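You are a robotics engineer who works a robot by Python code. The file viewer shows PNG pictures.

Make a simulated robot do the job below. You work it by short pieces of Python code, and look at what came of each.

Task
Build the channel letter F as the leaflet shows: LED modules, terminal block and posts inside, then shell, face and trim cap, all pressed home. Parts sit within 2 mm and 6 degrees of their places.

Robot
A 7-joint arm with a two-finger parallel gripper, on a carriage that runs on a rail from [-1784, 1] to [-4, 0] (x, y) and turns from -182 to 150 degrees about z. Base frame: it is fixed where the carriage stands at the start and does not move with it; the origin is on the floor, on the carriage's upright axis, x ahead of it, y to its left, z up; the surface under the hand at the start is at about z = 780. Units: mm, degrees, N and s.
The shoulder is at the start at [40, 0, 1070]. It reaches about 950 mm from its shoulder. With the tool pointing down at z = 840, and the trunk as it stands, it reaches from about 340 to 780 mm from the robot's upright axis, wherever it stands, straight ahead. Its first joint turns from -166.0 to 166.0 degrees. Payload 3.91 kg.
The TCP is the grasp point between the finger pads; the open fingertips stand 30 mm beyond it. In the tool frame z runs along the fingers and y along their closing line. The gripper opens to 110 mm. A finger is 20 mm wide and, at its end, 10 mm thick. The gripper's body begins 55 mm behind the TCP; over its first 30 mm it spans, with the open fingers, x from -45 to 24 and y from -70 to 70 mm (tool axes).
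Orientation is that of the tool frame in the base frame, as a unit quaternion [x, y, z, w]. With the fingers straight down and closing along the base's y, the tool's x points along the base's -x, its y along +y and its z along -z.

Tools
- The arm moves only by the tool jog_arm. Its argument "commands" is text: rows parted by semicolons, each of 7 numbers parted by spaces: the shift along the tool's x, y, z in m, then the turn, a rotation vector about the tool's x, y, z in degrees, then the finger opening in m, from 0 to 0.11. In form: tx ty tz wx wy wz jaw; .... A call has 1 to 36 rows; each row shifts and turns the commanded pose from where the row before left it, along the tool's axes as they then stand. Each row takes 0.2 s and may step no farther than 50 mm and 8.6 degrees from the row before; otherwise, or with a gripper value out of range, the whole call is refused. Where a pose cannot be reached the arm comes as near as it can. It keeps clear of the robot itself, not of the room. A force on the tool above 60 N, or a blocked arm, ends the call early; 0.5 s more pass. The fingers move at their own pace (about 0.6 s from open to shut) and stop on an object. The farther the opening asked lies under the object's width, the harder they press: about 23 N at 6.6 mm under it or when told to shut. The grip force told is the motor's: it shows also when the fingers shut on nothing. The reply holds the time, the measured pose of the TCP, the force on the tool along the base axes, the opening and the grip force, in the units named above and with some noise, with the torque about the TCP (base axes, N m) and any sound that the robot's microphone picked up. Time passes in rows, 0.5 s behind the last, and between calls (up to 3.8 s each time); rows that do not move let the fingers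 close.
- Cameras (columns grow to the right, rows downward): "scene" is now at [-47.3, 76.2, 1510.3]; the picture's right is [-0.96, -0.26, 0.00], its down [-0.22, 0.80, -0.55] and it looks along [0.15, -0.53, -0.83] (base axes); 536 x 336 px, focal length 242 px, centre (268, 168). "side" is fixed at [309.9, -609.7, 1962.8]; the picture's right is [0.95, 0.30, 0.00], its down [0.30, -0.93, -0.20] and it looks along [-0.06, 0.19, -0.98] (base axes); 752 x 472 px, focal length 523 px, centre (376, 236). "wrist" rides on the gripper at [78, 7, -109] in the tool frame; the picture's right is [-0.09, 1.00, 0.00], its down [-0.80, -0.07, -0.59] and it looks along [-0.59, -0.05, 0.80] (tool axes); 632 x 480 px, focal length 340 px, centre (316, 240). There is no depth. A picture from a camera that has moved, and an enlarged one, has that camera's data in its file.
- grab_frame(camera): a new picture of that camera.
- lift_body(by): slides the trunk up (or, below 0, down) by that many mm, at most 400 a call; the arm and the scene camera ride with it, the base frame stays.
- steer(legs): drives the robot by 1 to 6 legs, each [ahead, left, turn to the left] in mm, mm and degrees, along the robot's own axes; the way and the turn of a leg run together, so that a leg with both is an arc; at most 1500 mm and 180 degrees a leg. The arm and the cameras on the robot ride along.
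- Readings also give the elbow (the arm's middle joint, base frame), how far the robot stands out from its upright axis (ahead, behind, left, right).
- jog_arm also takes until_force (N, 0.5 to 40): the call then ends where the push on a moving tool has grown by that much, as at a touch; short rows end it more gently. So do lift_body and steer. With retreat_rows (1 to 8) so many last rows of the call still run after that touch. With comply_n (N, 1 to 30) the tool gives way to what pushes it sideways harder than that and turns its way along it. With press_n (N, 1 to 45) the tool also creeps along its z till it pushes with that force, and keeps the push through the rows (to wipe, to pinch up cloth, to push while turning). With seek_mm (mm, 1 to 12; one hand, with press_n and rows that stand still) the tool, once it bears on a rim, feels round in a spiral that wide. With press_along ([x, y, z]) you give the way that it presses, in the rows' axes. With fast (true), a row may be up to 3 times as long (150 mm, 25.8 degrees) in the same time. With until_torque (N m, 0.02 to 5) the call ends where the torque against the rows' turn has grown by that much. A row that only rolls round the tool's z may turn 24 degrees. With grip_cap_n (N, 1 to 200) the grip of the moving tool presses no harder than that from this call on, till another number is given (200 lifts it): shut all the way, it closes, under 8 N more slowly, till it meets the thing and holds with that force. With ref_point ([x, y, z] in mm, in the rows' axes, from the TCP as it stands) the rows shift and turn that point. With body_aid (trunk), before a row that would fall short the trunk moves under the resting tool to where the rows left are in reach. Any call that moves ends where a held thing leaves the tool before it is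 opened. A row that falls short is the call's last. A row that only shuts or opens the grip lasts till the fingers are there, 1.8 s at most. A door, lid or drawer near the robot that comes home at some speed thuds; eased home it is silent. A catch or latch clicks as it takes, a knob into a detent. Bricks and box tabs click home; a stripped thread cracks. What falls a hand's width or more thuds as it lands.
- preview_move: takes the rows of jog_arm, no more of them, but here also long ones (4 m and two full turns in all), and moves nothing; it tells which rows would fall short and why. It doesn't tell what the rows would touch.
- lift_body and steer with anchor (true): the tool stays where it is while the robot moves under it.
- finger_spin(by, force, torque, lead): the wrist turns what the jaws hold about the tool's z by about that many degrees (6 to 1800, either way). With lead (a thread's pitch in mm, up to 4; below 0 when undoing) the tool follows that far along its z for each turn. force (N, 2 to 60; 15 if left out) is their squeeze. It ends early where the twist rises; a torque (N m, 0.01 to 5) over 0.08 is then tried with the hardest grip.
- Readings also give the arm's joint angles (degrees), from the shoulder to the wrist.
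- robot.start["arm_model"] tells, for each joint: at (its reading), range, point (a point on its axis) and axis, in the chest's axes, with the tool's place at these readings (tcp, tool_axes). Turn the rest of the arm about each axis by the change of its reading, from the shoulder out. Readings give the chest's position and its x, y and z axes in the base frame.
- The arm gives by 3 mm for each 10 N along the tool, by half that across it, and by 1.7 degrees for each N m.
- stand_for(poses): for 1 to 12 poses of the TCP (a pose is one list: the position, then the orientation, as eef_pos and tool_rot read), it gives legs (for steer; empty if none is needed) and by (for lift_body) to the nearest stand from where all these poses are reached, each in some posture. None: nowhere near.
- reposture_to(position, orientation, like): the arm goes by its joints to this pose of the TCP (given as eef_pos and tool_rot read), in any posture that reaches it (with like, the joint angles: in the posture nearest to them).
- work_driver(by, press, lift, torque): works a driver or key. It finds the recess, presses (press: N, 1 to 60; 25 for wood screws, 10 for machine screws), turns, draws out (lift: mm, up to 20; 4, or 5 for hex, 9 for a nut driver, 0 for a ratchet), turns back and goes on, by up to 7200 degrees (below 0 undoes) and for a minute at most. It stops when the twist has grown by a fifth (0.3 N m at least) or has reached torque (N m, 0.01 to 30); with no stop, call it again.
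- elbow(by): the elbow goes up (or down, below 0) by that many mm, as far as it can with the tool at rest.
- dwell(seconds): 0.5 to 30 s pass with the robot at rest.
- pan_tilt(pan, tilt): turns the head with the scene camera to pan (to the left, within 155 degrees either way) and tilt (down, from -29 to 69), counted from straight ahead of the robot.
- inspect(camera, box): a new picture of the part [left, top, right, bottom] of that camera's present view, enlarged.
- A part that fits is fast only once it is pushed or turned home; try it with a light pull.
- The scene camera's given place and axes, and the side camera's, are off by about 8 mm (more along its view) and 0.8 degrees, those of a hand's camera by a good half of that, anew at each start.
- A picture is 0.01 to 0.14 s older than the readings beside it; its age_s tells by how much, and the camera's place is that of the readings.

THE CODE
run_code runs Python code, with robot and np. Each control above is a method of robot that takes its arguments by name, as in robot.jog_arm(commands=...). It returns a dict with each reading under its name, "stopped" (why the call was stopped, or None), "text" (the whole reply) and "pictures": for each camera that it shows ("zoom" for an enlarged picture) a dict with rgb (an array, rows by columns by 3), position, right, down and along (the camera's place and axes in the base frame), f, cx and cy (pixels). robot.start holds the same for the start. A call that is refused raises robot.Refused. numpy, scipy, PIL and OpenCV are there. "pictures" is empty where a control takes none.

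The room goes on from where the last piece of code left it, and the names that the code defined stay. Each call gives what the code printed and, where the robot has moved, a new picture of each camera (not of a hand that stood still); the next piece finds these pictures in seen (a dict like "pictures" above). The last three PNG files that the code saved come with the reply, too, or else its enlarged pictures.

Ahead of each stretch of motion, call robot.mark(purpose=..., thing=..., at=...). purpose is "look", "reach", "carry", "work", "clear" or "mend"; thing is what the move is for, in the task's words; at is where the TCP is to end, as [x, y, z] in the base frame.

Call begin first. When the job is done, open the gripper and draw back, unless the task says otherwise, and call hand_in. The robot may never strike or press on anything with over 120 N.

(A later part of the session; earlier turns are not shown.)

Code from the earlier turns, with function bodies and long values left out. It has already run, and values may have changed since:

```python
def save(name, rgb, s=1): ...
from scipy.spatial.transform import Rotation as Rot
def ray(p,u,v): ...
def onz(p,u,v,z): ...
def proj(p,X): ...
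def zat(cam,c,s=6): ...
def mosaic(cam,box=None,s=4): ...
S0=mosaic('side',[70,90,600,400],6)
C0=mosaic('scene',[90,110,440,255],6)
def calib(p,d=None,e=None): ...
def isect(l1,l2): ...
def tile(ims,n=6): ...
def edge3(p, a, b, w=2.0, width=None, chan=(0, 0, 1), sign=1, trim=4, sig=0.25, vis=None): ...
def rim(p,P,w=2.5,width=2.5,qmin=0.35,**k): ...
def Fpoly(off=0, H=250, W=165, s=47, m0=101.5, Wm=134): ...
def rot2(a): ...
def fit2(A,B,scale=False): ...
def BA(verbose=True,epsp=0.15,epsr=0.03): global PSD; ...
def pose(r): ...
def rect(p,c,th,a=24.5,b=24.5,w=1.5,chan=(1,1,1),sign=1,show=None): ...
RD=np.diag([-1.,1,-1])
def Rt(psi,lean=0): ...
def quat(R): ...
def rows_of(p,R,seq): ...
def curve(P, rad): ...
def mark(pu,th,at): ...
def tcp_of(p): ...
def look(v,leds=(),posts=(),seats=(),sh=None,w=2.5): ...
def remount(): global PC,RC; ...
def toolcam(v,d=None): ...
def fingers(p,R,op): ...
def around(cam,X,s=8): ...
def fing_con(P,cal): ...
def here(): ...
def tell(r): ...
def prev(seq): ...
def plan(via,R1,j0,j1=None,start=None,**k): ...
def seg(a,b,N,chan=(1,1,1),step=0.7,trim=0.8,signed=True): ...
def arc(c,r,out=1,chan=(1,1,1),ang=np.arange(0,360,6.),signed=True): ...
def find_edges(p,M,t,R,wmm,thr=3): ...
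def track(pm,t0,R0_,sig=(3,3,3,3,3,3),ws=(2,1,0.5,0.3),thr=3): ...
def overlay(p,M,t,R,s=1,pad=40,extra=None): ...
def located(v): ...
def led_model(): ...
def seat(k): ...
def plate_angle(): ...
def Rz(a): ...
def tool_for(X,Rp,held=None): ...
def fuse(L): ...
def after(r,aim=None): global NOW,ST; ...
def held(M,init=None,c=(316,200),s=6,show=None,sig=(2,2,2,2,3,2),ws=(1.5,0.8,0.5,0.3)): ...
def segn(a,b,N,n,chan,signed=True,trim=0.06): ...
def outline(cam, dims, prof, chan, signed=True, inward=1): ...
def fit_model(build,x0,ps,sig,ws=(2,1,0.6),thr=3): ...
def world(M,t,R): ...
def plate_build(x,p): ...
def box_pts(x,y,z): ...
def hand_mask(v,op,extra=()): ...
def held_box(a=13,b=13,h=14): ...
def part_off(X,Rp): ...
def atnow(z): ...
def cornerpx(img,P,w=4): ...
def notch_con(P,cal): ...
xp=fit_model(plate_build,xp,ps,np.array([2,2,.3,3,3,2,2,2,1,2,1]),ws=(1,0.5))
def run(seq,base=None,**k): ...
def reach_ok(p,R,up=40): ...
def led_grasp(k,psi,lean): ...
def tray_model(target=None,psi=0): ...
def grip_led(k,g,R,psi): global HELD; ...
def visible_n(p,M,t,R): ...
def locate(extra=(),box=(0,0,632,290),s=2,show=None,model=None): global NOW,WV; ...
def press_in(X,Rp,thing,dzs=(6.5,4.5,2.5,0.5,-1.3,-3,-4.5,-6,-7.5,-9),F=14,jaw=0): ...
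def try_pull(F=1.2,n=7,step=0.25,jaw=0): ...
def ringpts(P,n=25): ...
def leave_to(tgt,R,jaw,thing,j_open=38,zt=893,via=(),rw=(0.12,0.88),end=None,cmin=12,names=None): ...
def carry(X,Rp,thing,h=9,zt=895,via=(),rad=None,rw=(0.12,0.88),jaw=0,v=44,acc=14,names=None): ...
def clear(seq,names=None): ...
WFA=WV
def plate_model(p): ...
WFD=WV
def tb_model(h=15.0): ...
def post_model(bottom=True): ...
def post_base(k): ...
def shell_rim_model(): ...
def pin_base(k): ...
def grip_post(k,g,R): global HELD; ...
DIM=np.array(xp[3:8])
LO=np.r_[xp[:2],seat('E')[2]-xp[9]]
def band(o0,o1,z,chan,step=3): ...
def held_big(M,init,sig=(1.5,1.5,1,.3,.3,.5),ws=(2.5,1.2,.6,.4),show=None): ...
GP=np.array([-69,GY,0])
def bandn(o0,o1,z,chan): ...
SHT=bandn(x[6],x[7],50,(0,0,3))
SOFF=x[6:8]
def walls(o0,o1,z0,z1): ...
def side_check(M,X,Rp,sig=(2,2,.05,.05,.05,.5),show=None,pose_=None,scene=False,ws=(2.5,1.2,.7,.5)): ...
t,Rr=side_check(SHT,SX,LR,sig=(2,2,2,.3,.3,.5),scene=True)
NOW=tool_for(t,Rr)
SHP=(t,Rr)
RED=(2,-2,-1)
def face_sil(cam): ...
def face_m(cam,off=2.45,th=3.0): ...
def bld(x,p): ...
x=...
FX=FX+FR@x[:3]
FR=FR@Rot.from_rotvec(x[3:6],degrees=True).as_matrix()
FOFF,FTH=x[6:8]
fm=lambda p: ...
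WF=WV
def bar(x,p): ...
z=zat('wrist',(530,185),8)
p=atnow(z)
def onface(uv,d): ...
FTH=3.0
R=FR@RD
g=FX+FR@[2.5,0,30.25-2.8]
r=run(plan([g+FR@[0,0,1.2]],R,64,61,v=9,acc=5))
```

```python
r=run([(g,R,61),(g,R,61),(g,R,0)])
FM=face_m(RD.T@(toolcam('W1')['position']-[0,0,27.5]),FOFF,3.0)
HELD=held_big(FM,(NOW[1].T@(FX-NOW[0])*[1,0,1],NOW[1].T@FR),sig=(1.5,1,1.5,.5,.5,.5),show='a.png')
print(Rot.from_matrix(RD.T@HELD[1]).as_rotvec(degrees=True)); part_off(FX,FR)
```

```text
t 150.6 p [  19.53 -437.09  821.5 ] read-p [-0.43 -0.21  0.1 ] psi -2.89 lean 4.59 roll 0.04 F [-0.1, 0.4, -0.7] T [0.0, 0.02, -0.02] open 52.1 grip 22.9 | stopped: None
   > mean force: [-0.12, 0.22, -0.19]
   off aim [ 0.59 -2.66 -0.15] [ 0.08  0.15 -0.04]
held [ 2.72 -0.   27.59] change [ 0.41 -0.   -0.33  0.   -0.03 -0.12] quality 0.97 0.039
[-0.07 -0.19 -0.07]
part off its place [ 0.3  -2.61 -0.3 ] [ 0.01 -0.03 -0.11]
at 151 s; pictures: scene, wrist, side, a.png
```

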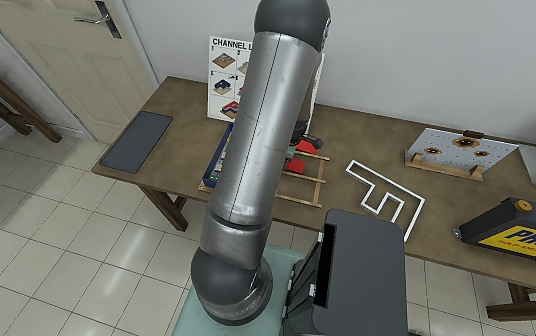

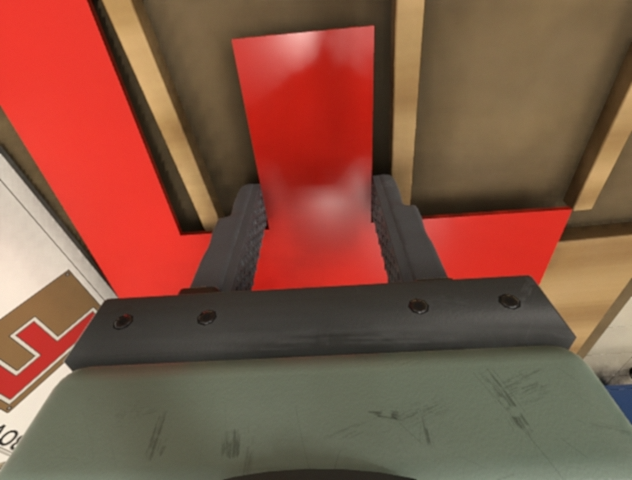

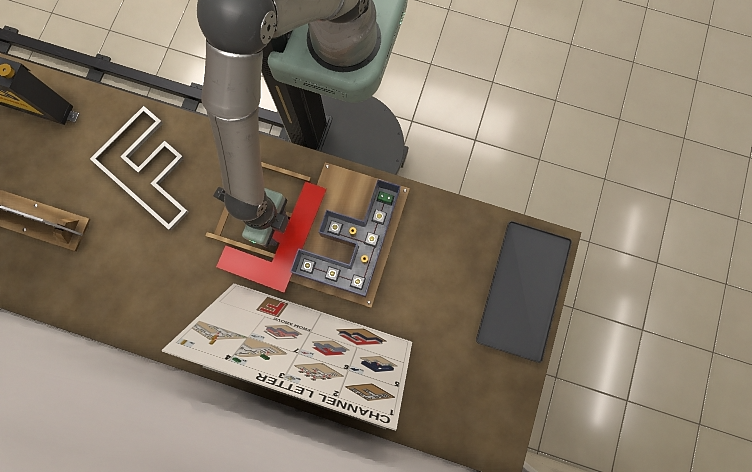

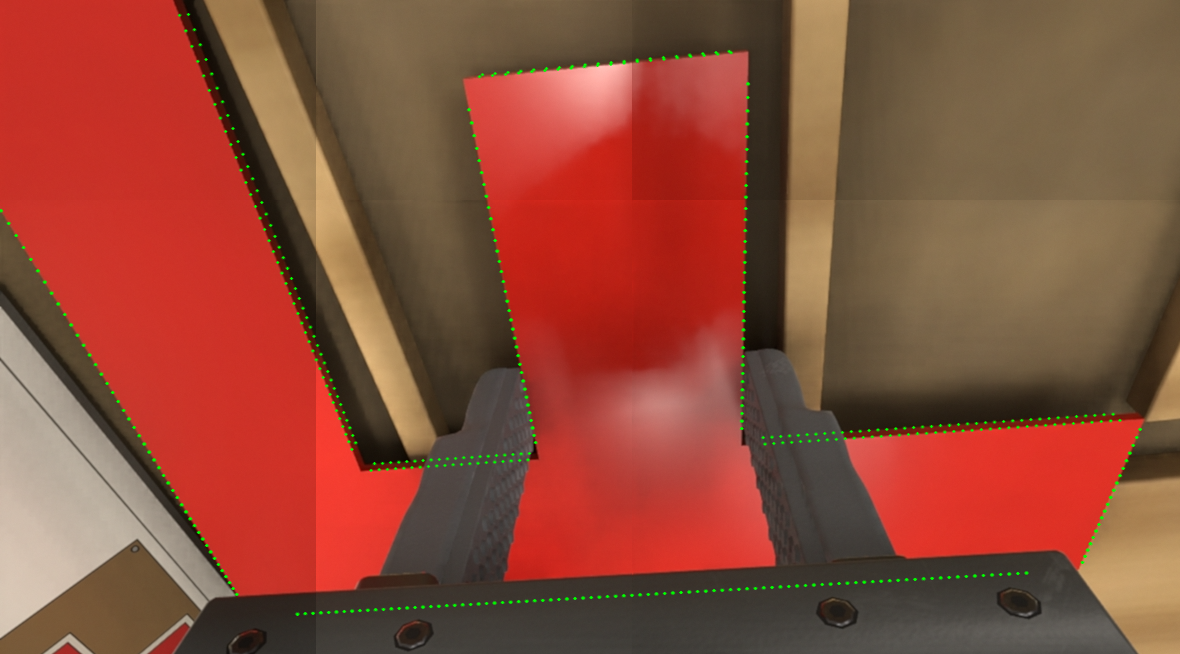

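```python
FT=SHP[0]+[0,0,53]; FT[2]=LO[2]+53; LR2=Rz(xp[2]+0.21)
tgt,R=tool_for(FT+[0,0,9],LR2); p=NOW[0]
seq=plan([np.r_[p[:2]+[-10,2],908],np.r_[tgt[:2],905],tgt],R,0,rad=[(24,45),(45,18)],rw=(0.24,0.7),v=32,acc=9)
assert prev(seq); mark('carry','face',tgt-[0,0,9]); r=run(seq)
HELD=held_big(FM,HELD,sig=(1,1,1,.5,1.5,.5),show='a.png'); print(Rot.from_matrix(RD.T@HELD[1]).as_rotvec(degrees=True)); part_off(FT,LR2)
```

```text
12 rows: every row is in reach
t 153.4 p [ 189.44 -393.99  881.59] read-p [-0.34  0.09  0.01] psi 0.19 lean -0.13 roll 0.18 F [0.3, 0.5, -2.2] T [0.1, -0.01, 0.02] open 52.1 grip 22.6 | stopped: None
   off aim [-0.64  0.08 -0.09] [ 0.22 -0.11  0.15]
held [ 2.79 -0.06 27.76] change [-0.07 -0.06 -0.17  0.06  0.14 -0.03] quality 0.92 0.049
[-0.02 -0.05 -0.1 ]
part off its place [-0.36  0.03  8.78] [0.17 0.08 0.05]
at 153 s; pictures: scene, wrist, side, a.png
```

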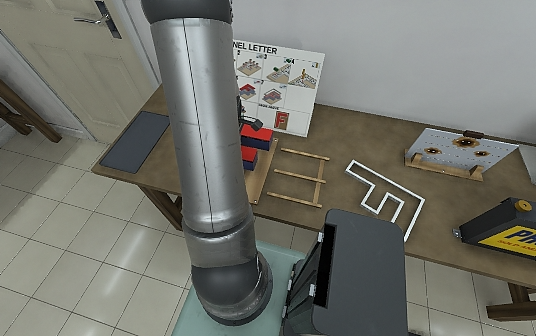

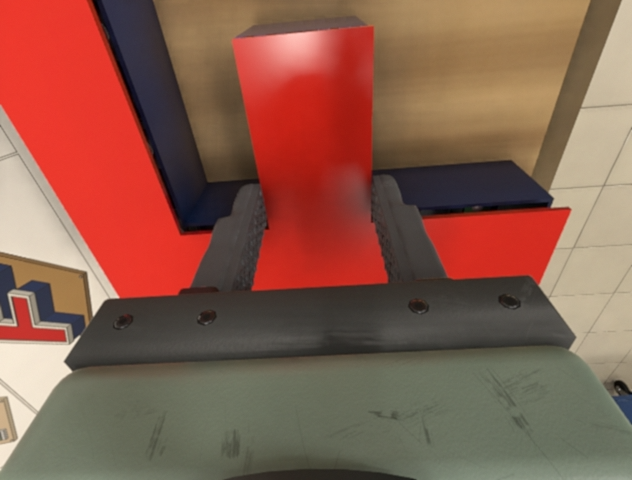

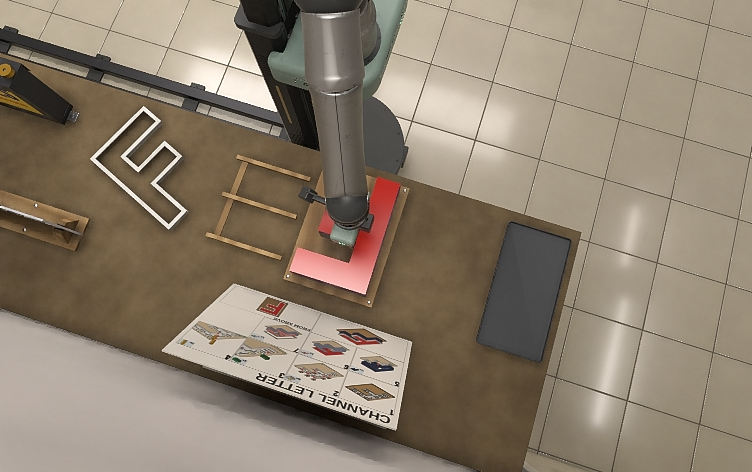

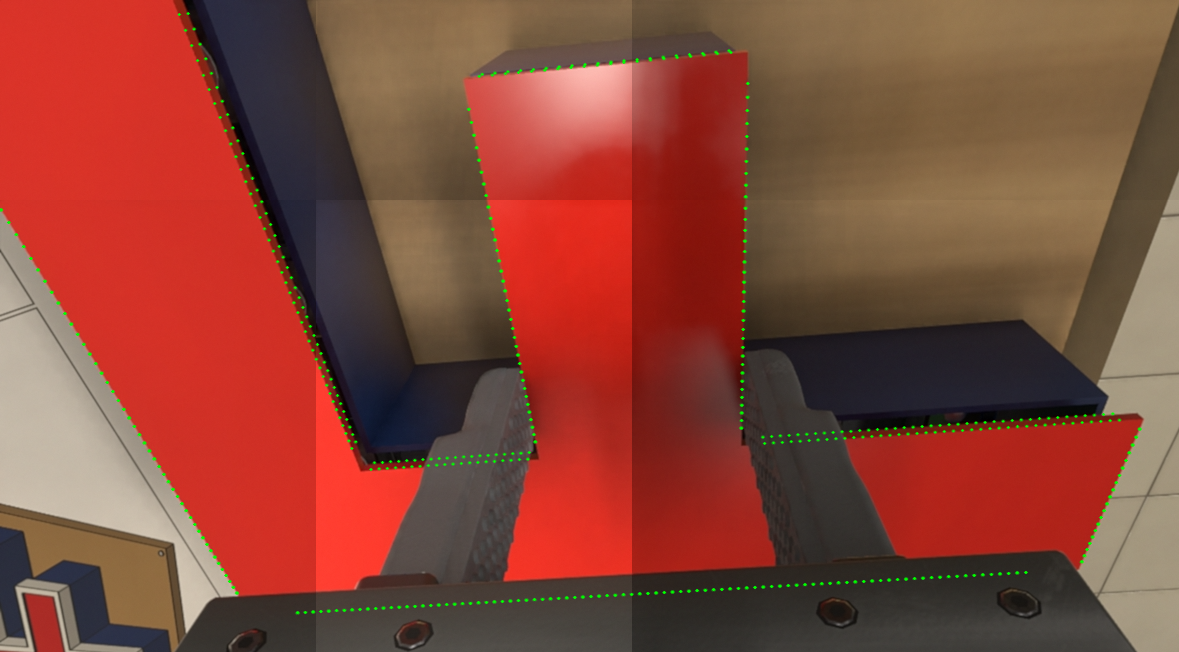

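```python
def shell_out(p):
    cam=SHP[1].T@(p['position']-SHP[0])+GP; o=SOFF[1]; P=np.c_[Fpoly(o,*DIM),np.zeros(10)]; out=[]
    for i in range(10):
        a,b=P[i],P[(i+1)%10]; t=(b-a)/np.linalg.norm(b-a); n=np.array([-t[1],t[0],0])
        if (cam-a)@n>0: out.append(seg(a+[0,0,.1],b+[0,0,.1],n,(2,1,-1),step=1.5,trim=2))
    out+=[seg(P[8],P[8]+[0,0,50],(0,1,0),(2,1,-1),step=1,trim=2),seg(P[5],P[5]+[0,0,40],(0,-1,0),(2,1,-1),step=1.5,trim=2),seg(P[6],P[6]+[0,0,40],(0,1,0),(2,1,-1),step=1.5,trim=2)]
    return world(world(np.concatenate(out),-GP,np.eye(3)),*SHP)
def slabs(o,z0,z1):
    H,W,s,m0,Wm=DIM
    return [(box_pts(x,y,(z0,z1))-GP)@HELD[1].T+HELD[0] for x,y in (((-s-o,o),(-o,H+o)),((-W-o,0),(-o,s+o)),((-Wm-o,0),(m0-o,m0+s+o)))]
locate(slabs(3.3,-3.3,.3),model=shell_out,show='a.png'); part_off(FT,LR2)
def ext_check(mf,X,Rp,sig=(2,2,1,.3,.3,.5),show=None,pose_=None,ws=(2,1,.6,.4),cams=('side','scene')):
    t,R=pose_ or (NOW[0]+NOW[1]@HELD[0],NOW[1]@HELD[1]); pm=[]
    for cam in cams:
        p=calib(dict(robot.grab_frame(camera=cam)['pictures'][cam],cam=cam)); M=mf(R.T@(p['position']-t)); uv=proj(p,M[:,:3]@R.T+t)
        pm.append((calib(mosaic(cam,np.r_[uv.min(0)-5,uv.max(0)+5],6)),M))
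    t,R,x,q=track(pm,t,R,sig=sig,ws=ws,thr=8); print('fixed cameras: off',t-X,Rot.from_matrix(R@Rp.T).as_rotvec(degrees=True),q)
    if show: save(show,tile([overlay(p,M,t,R,1.1,25) for p,M in pm],2))
    return t,R
ext_check(lambda c:face_m(c,FOFF,3),FT,LR2,show='b.png');
```

```text
located [ 188.74 -393.06  882.08] shift [-0.6   1.05  0.49] [ 0.2  -0.18  0.12] quality 0.97 0.034 [0.89, 0.89, 0.79, 0.38, 0.89, 0.89]
part off its place [-0.99  1.05  9.26] [ 0.36 -0.1   0.17]
fixed cameras: off [-0.7   1.02  9.62] [ 0.38 -0.14  0.18] (0.39, 0.061)
at 153 s; pictures: a.png, b.png
```

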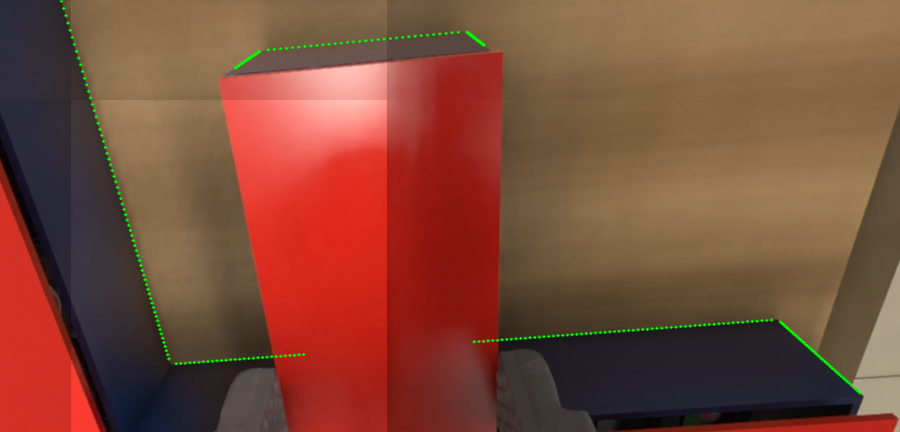

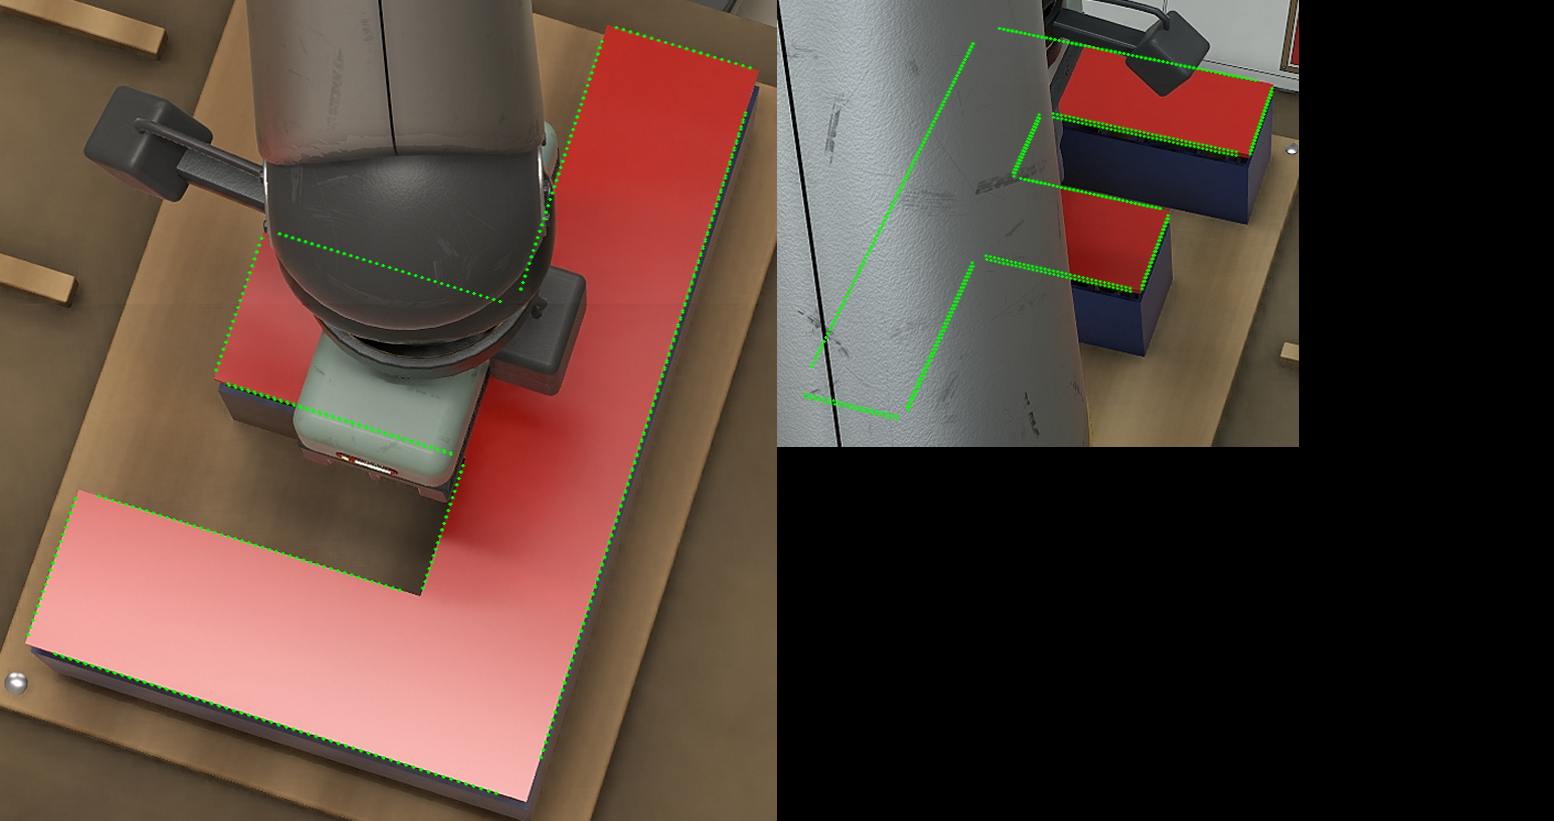

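```python
tgt,R=tool_for(FT+[-0.15,0,4.8],LR2)
r=run(plan([tgt],R,0,v=3,acc=3))
locate(slabs(3.3,-3.3,.3),model=shell_out); part_off(FT,LR2)
ext_check(lambda c:face_m(c,FOFF,3),FT,LR2); save('a.png',zat('wrist',(500,190),4)['rgb'],1)
```

```text
t 154.4 p [ 189.53 -394.61  877.77] read-p [-0.03 -1.59  0.83] psi -0.07 lean -0.01 roll -0.03 F [0.6, -0.3, -1.2] T [0.04, 0.02, -0.02] open 52.1 grip 22.9 | stopped: None
   off aim [-0.19 -1.33  0.32] [-0.09 -0.07 -0.42]
located [ 189.05 -393.88  878.13] shift [-0.37  0.74  0.36] [ 0.01 -0.17 -0.1 ] quality 0.99 0.031 [0.87, 0.87, 0.87, 0.34, 0.87, 0.87]
part off its place [-0.62  0.07  5.31] [-0.04 -0.2  -0.3 ]
fixed cameras: off [-0.38  0.01  5.59] [-0.09 -0.3  -0.29] (0.39, 0.076)
at 154 s; pictures: scene, wrist, side, a.png
```

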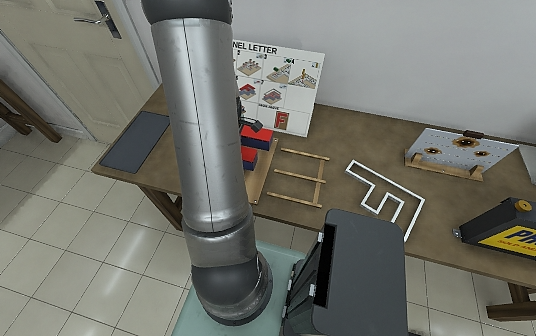

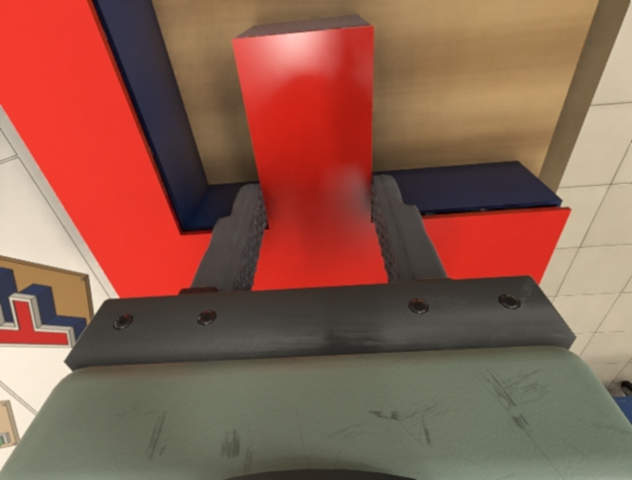

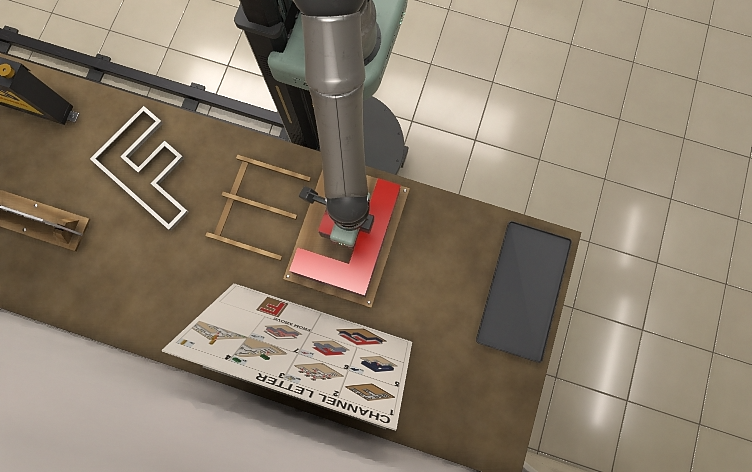

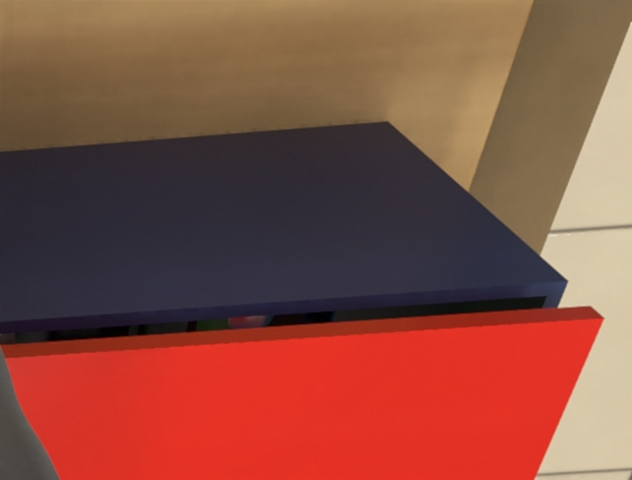

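```python
Rp=Rot.from_rotvec([-0.03,-0.1,-0.14],degrees=True).as_matrix()@LR2
tgt,R=tool_for(FT+[-0.2,0.05,0],Rp); mark('work','face',tgt)
r=run([(tgt+[0,0,dz],R,0) for dz in (4,2.8,1.6,0.4,-0.8,-2,-3.2,-4.4,-5.6)],until_force=9)
HELD=held_big(FM,HELD,sig=(1,1,1,.5,1.5,.5))
locate(slabs(3.3,-3.3,.3),model=shell_out); part_off(FT,LR2)
ext_check(lambda c:face_m(c,FOFF,3),FT,LR2); save('a.png',zat('wrist',(500,190),4)['rgb'],1)
```

```text
t 156.7 p [ 190.42 -395.81  872.11] read-p [-0.12  0.71 -0.51] psi 0.07 lean -0.35 roll -0.11 F [0.3, 0.3, 0.8] T [0.2, 0.07, -0.02] open 52.1 grip 23.5 | stopped: stopped in row 9: the force on the tool changed by as much as was asked; the commanded pose now lies on the row's line, as far along as the tool got
   > stopped in row 9: the force on the tool changed by as much as was asked; the commanded pose now lies on the row's line, as far along as the tool got
   off aim [ 0.9  -1.92  4.9 ] [-0.1   0.4   0.06]
held [ 2.67 -0.09 27.6 ] change [ 0.12 -0.03  0.16  0.01 -0.11 -0.01] quality 0.99 0.043
located [ 190.17 -394.35  872.47] shift [-0.15  1.55  0.36] [ 0.15 -0.16  0.08] quality 0.98 0.038 [0.84, 0.84, 0.47, 0.34, 0.84, 0.83]
part off its place [ 0.45 -0.43 -0.18] [ 0.04  0.02 -0.01]
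fixed cameras: off [ 0.59 -0.39 -0.03] [-0.02 -0.05  0.01] (0.38, 0.075)
at 157 s; pictures: scene, wrist, side, a.png
```

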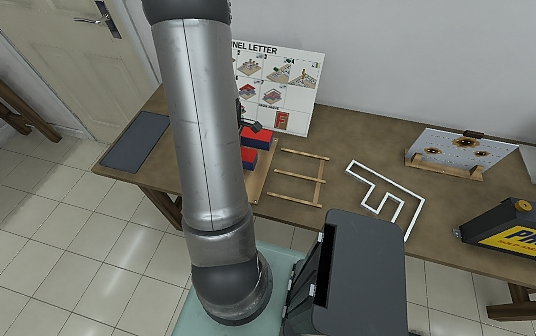

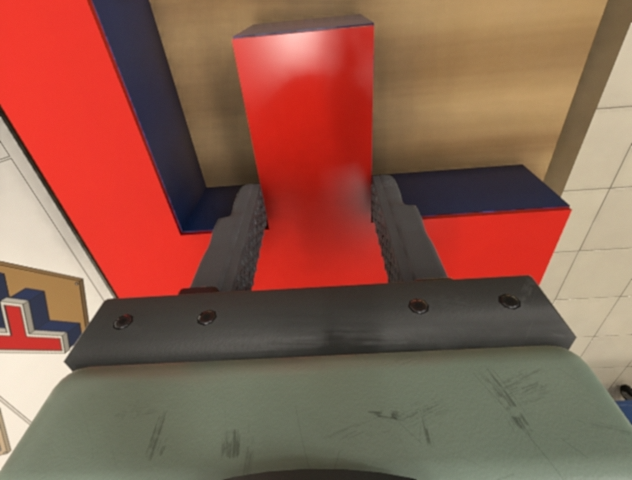

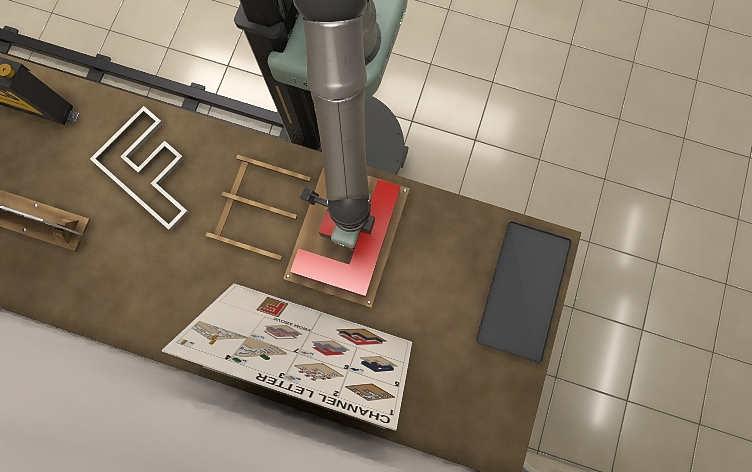

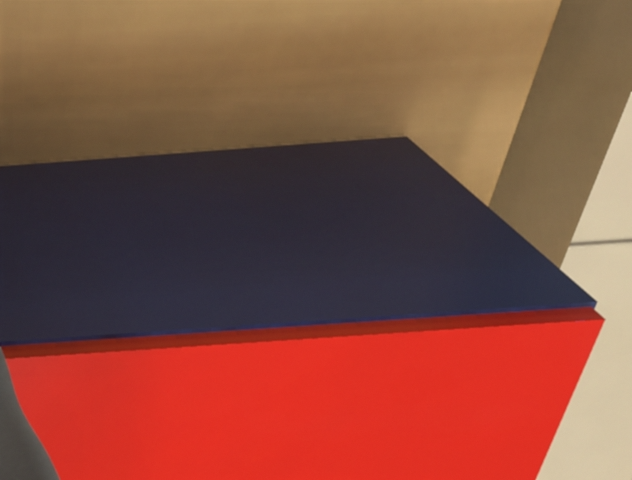

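```python
p,R=NOW; q=p+[-0.6,0.45,0]
r=run([(q+[0,0,dz],R,0) for dz in (0.9,0.6,-1.5,-3.5,-5.5,-7.3,-9,-10.5,-12)],until_force=20)
HELD=held_big(FM,HELD,sig=(1,1,1,.5,1.5,.5))
locate(slabs(3.3,-3.3,.3),model=shell_out); part_off(FT,LR2)
ext_check(lambda c:face_m(c,FOFF,3),FT,LR2); save('a.png',zat('wrist',(500,190),4)['rgb'],1)
CR=Rz(Xcap[5]); CX=Xcap[:3]+CR@GP; print(CX)
Rg=CR@RD; gc=CX+[0,0,21]
print(robot.stand_for(poses=[gc.tolist()+quat(Rg),(gc+[0,0,80]).tolist()+quat(Rg)])['text'])
print(robot.stand_for(poses=[gc.tolist()+quat(Rg),(gc+[0,0,80]).tolist()+quat(Rg),NOW[0].tolist()+quat(NOW[1])])['text'])
print(robot.preview_move(commands=rows_of(*NOW,[(NOW[0]+[0,0,30],NOW[1],70),(np.array([-60,-440,900.]),Rt(-56),70),(gc+[0,0,80],Rg,70),(gc,Rg,70)]))['text'])
```

```text
t 158.7 p [ 189.25 -395.67  872.25] read-p [-0.05 -0.23 -0.15] psi 0.05 lean -0.36 roll -0.13 F [-0.5, -1.2, -0.3] T [-0.13, 0.09, -0.04] open 52.1 grip 23.1 | stopped: stopped in row 8: the force on the tool changed by as much as was asked; the commanded pose now lies on the row's line, as far along as the tool got
   > stopped in row 8: the force on the tool changed by as much as was asked; the commanded pose now lies on the row's line, as far along as the tool got
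   off aim [-0.32 -1.77 11.77] [-0.17  0.17 -0.1 ]
held [ 2.79 -0.13 27.48] change [-0.11 -0.04  0.12  0.1   0.03 -0.06] quality 0.86 0.043
located [ 189.26 -394.01  872.41] shift [0.11 1.74 0.16] [ 0.13 -0.16  0.08] quality 0.96 0.037 [0.8, 0.79, 0.43, 0.38, 0.79, 0.8]
part off its place [-0.58 -0.14 -0.12] [ 0.09  0.06 -0.09]
fixed cameras: off [-0.37 -0.07  0.02] [ 0.01 -0.   -0.03] (0.33, 0.07)
[-307.62 -391.8   794.31]
legs: []
by: 0.0
legs: []
by: 0.0
every row is in reach
at 159 s; pictures: scene, wrist, side, a.png
```

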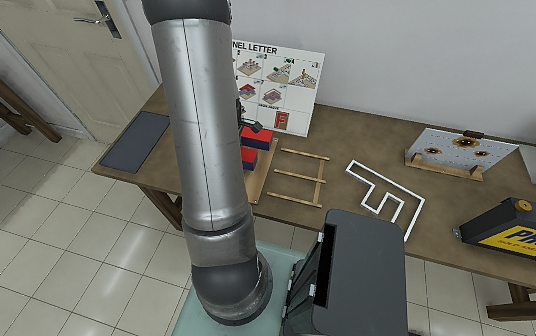

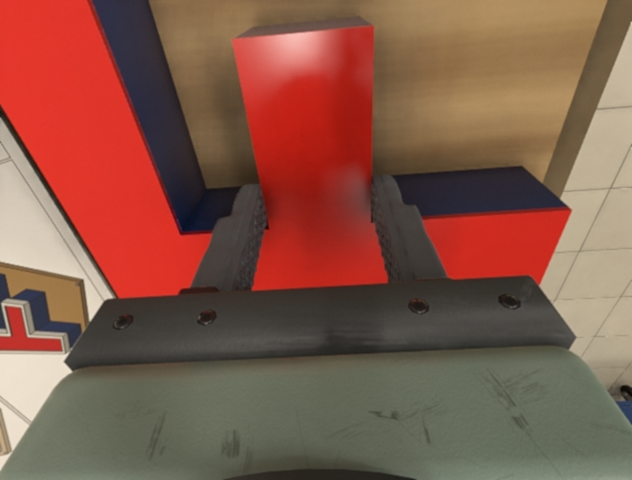

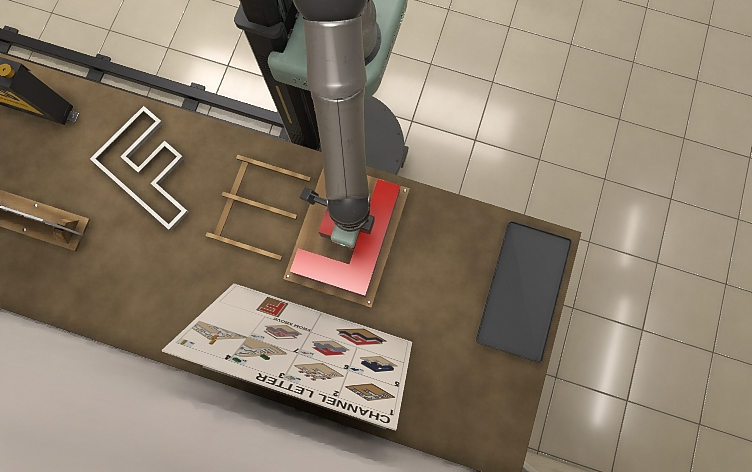

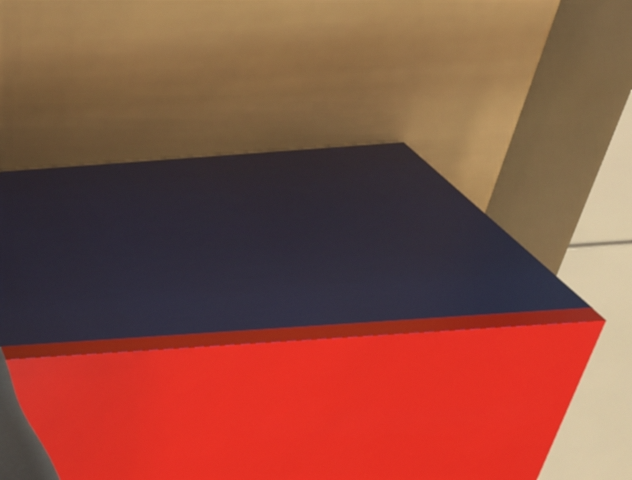

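```python
g=CX+CR@[1.5,0,21]; R=CR@RD
r=leave_to(g+[0,0,26],R,74,'trim cap',j_open=70,end=g,zt=905,via=[(-70,-425,905)],cmin=3,rw=(0.06,0.92))
capM=lambda o0,o1,z:bandn(o0,o1,z,(1,1,1))
def bld(x,p):
    t=CX+CR@x[:3]; R=CR@Rz(x[3]); cam=R.T@(p['position']-t)
    return world(np.r_[capM(x[4],x[5],0),world(outline(cam+GP,DIM,[(x[5],0),(x[5],-x[6])],(0,1,2)),-GP,np.eye(3))],t,R)
x=fit_model(bld,[0,0,0,0,-3.2,5.3,14],[calib(S0),calib(C0)],np.array([1,1,1,.3,1,.5,2]),ws=(1.5,.8,.5),thr=8); print(x)
CX=CX+CR@x[:3]; CR=CR@Rz(x[3]); CO=x[4:7]
q=locate(model=lambda p:world(capM(CO[0],CO[1],0),CX,CR),s=3,show='a.png'); print(NOW[0]-g,r['joint angles'],r['trunk travel left (down, up)']); WC=WV
```

```text
clearance {'leaflet': (151.2, 8), 'letter': (6.1, 0)}
21 rows: every row is in reach
t 163.5 p [-308.51 -393.45  840.72] read-p [ 1.61  0.35 -0.22] psi -112.82 lean 0.04 roll -0.12 F [-0.3, -0.5, 0.5] T [0.03, 0.01, -0.01] open 73.3 grip 0.0 | stopped: None
   off aim [-0.62 -0.55 -1.17] [0.02 0.26 0.05]
fit [(0.95, 0.004), (0.89, 0.002)]
[-0.02  0.   -0.02  0.   -3.13  5.37 13.86]
located [-307.23 -391.14  840.73] shift [1.23 2.23 0.02] [-0.15  0.1   0.05] quality 1.00 0.012 [0.68, 0.68, 0.54, 0.52, 0.48, 0.68]
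[ 0.97  2.04 25.42] [112.4, 46.5, -25.4, 101.9, 29.9, 38.2, -41.9] [-515.0, 75.0]
at 164 s; pictures: scene, wrist, side, a.png
```

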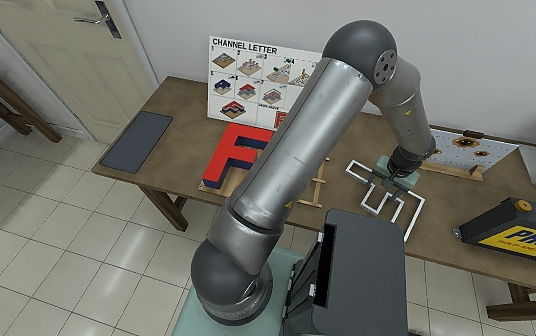

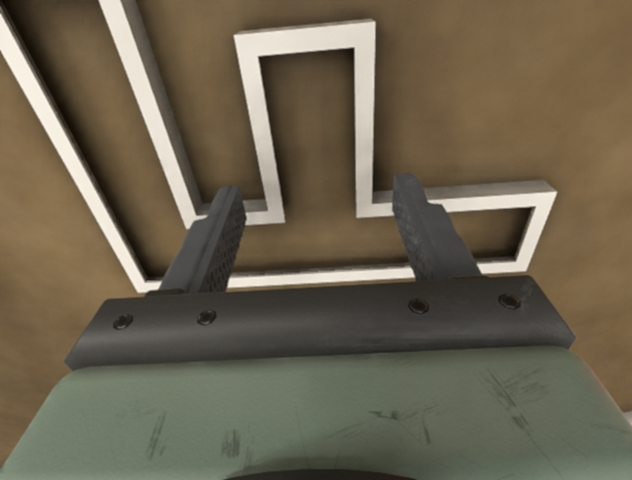

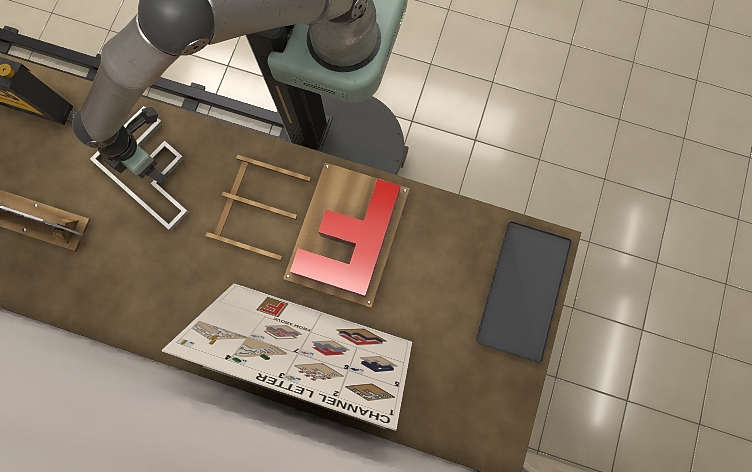

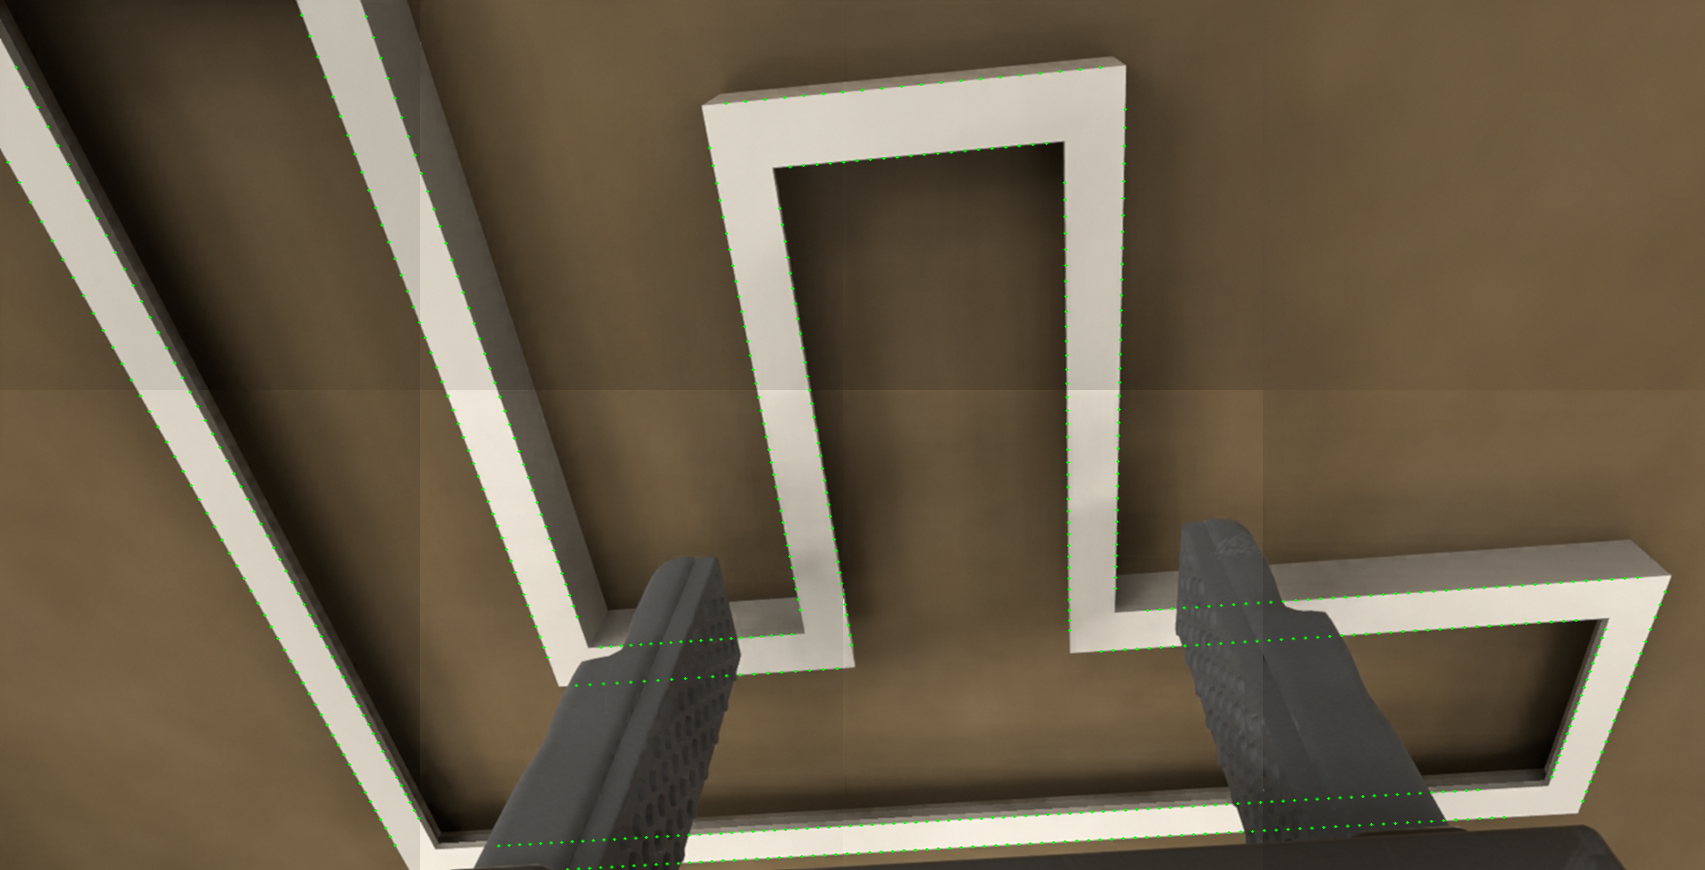

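```python
FP=ext_check(lambda c:face_m(c,FOFF,3),FT,LR2,pose_=(FT,LR2))
save('c.png',np.clip(zat('wrist',(500,250),8)['rgb']*2.5,0,255),1.2)
seq=plan([g],R,74,v=14,acc=7)+[(g,R,0)]; r=run(seq); assert 56<r['opening']<60
CM=capM(CO[0],CO[1],0)
HELD=held_big(CM,(NOW[1].T@(CX-NOW[0])*[1,0,1],RD),sig=(2,1,1.5,.5,.5,.5),ws=(3.5,2,1,.5)); print(Rot.from_matrix(RD.T@HELD[1]).as_rotvec(degrees=True))
CT=FT+[0,0,2]
tgt,R=tool_for(CT+[0,0,20],LR2); p=NOW[0]
seq=plan([np.r_[p[:2],880],(-70,-425,912),np.r_[tgt[:2],912],tgt],R,0,rad=[(45,60),80,(50,18)],rw=(0.07,0.9),v=40,acc=11)
assert prev(seq); mark('carry','trim cap',tgt-[0,0,20]); r=run(seq)
HELD=held_big(CM,HELD,sig=(1,1,1,.5,1.5,.5)); part_off(CT,LR2)
letter_m=lambda p:np.r_[shell_out(p),world(face_m(FP[1].T@(p['position']-FP[0]),FOFF,3),*FP)]
locate(walls(-4,6.2,-14.3,.3),model=letter_m,show='a.png'); part_off(CT,LR2)
ext_check(lambda c:CM,CT,LR2,show='b.png');
```

```text
fixed cameras: off [-0.43 -0.05  0.12] [ 0.05  0.04 -0.04] (0.65, 0.075)
t 165.5 p [-308.79 -395.46  815.51] read-p [ 1.19  0.56 -0.21] psi -112.80 lean -0.11 roll 0.12 F [0.3, -0.3, -0.2] T [-0.02, -0.1, 0.0] open 58.2 grip 23.6 | stopped: None
   off aim [-0.59 -2.28  0.2 ] [ 0.05 -0.15  0.05]
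held [ 0.8   0.02 21.7 ] change [ 3.01  0.02 -0.48 -0.2  -0.   -0.08] quality 0.99 0.039
[-0.2  -0.   -0.08]
21 rows: every row is in reach
t 170.0 p [ 187.23 -395.84  890.41] read-p [-0.33  0.64 -0.31] psi -0.30 lean 0.29 roll 0.45 F [-0.2, -0.6, -0.3] T [0.0, -0.01, -0.03] open 58.2 grip 23.4 | stopped: None
   off aim [-0.53 -1.74  1.65] [ 0.25 -0.3  -0.42]
held [ 0.82  0.01 21.68] change [-0.02 -0.01  0.02  0.02  0.    0.01] quality 0.91 0.034
part off its place [-0.43 -1.65 21.67] [ 0.27 -0.3  -0.42]
located [ 187.3  -394.57  890.08] shift [ 0.07  1.27 -0.33] [-0.01  0.01  0.05] quality 0.82 0.049 [0.36, 0.36, 0.22, 0.22, 0.36, 0.34]
part off its place [-0.36 -0.38 21.34] [ 0.26 -0.28 -0.37]
fixed cameras: off [-0.21 -0.53 21.03] [ 0.32 -0.3  -0.37] (0.59, 0.003)
at 170 s; pictures: scene, wrist, side, c.png, a.png, b.png
```

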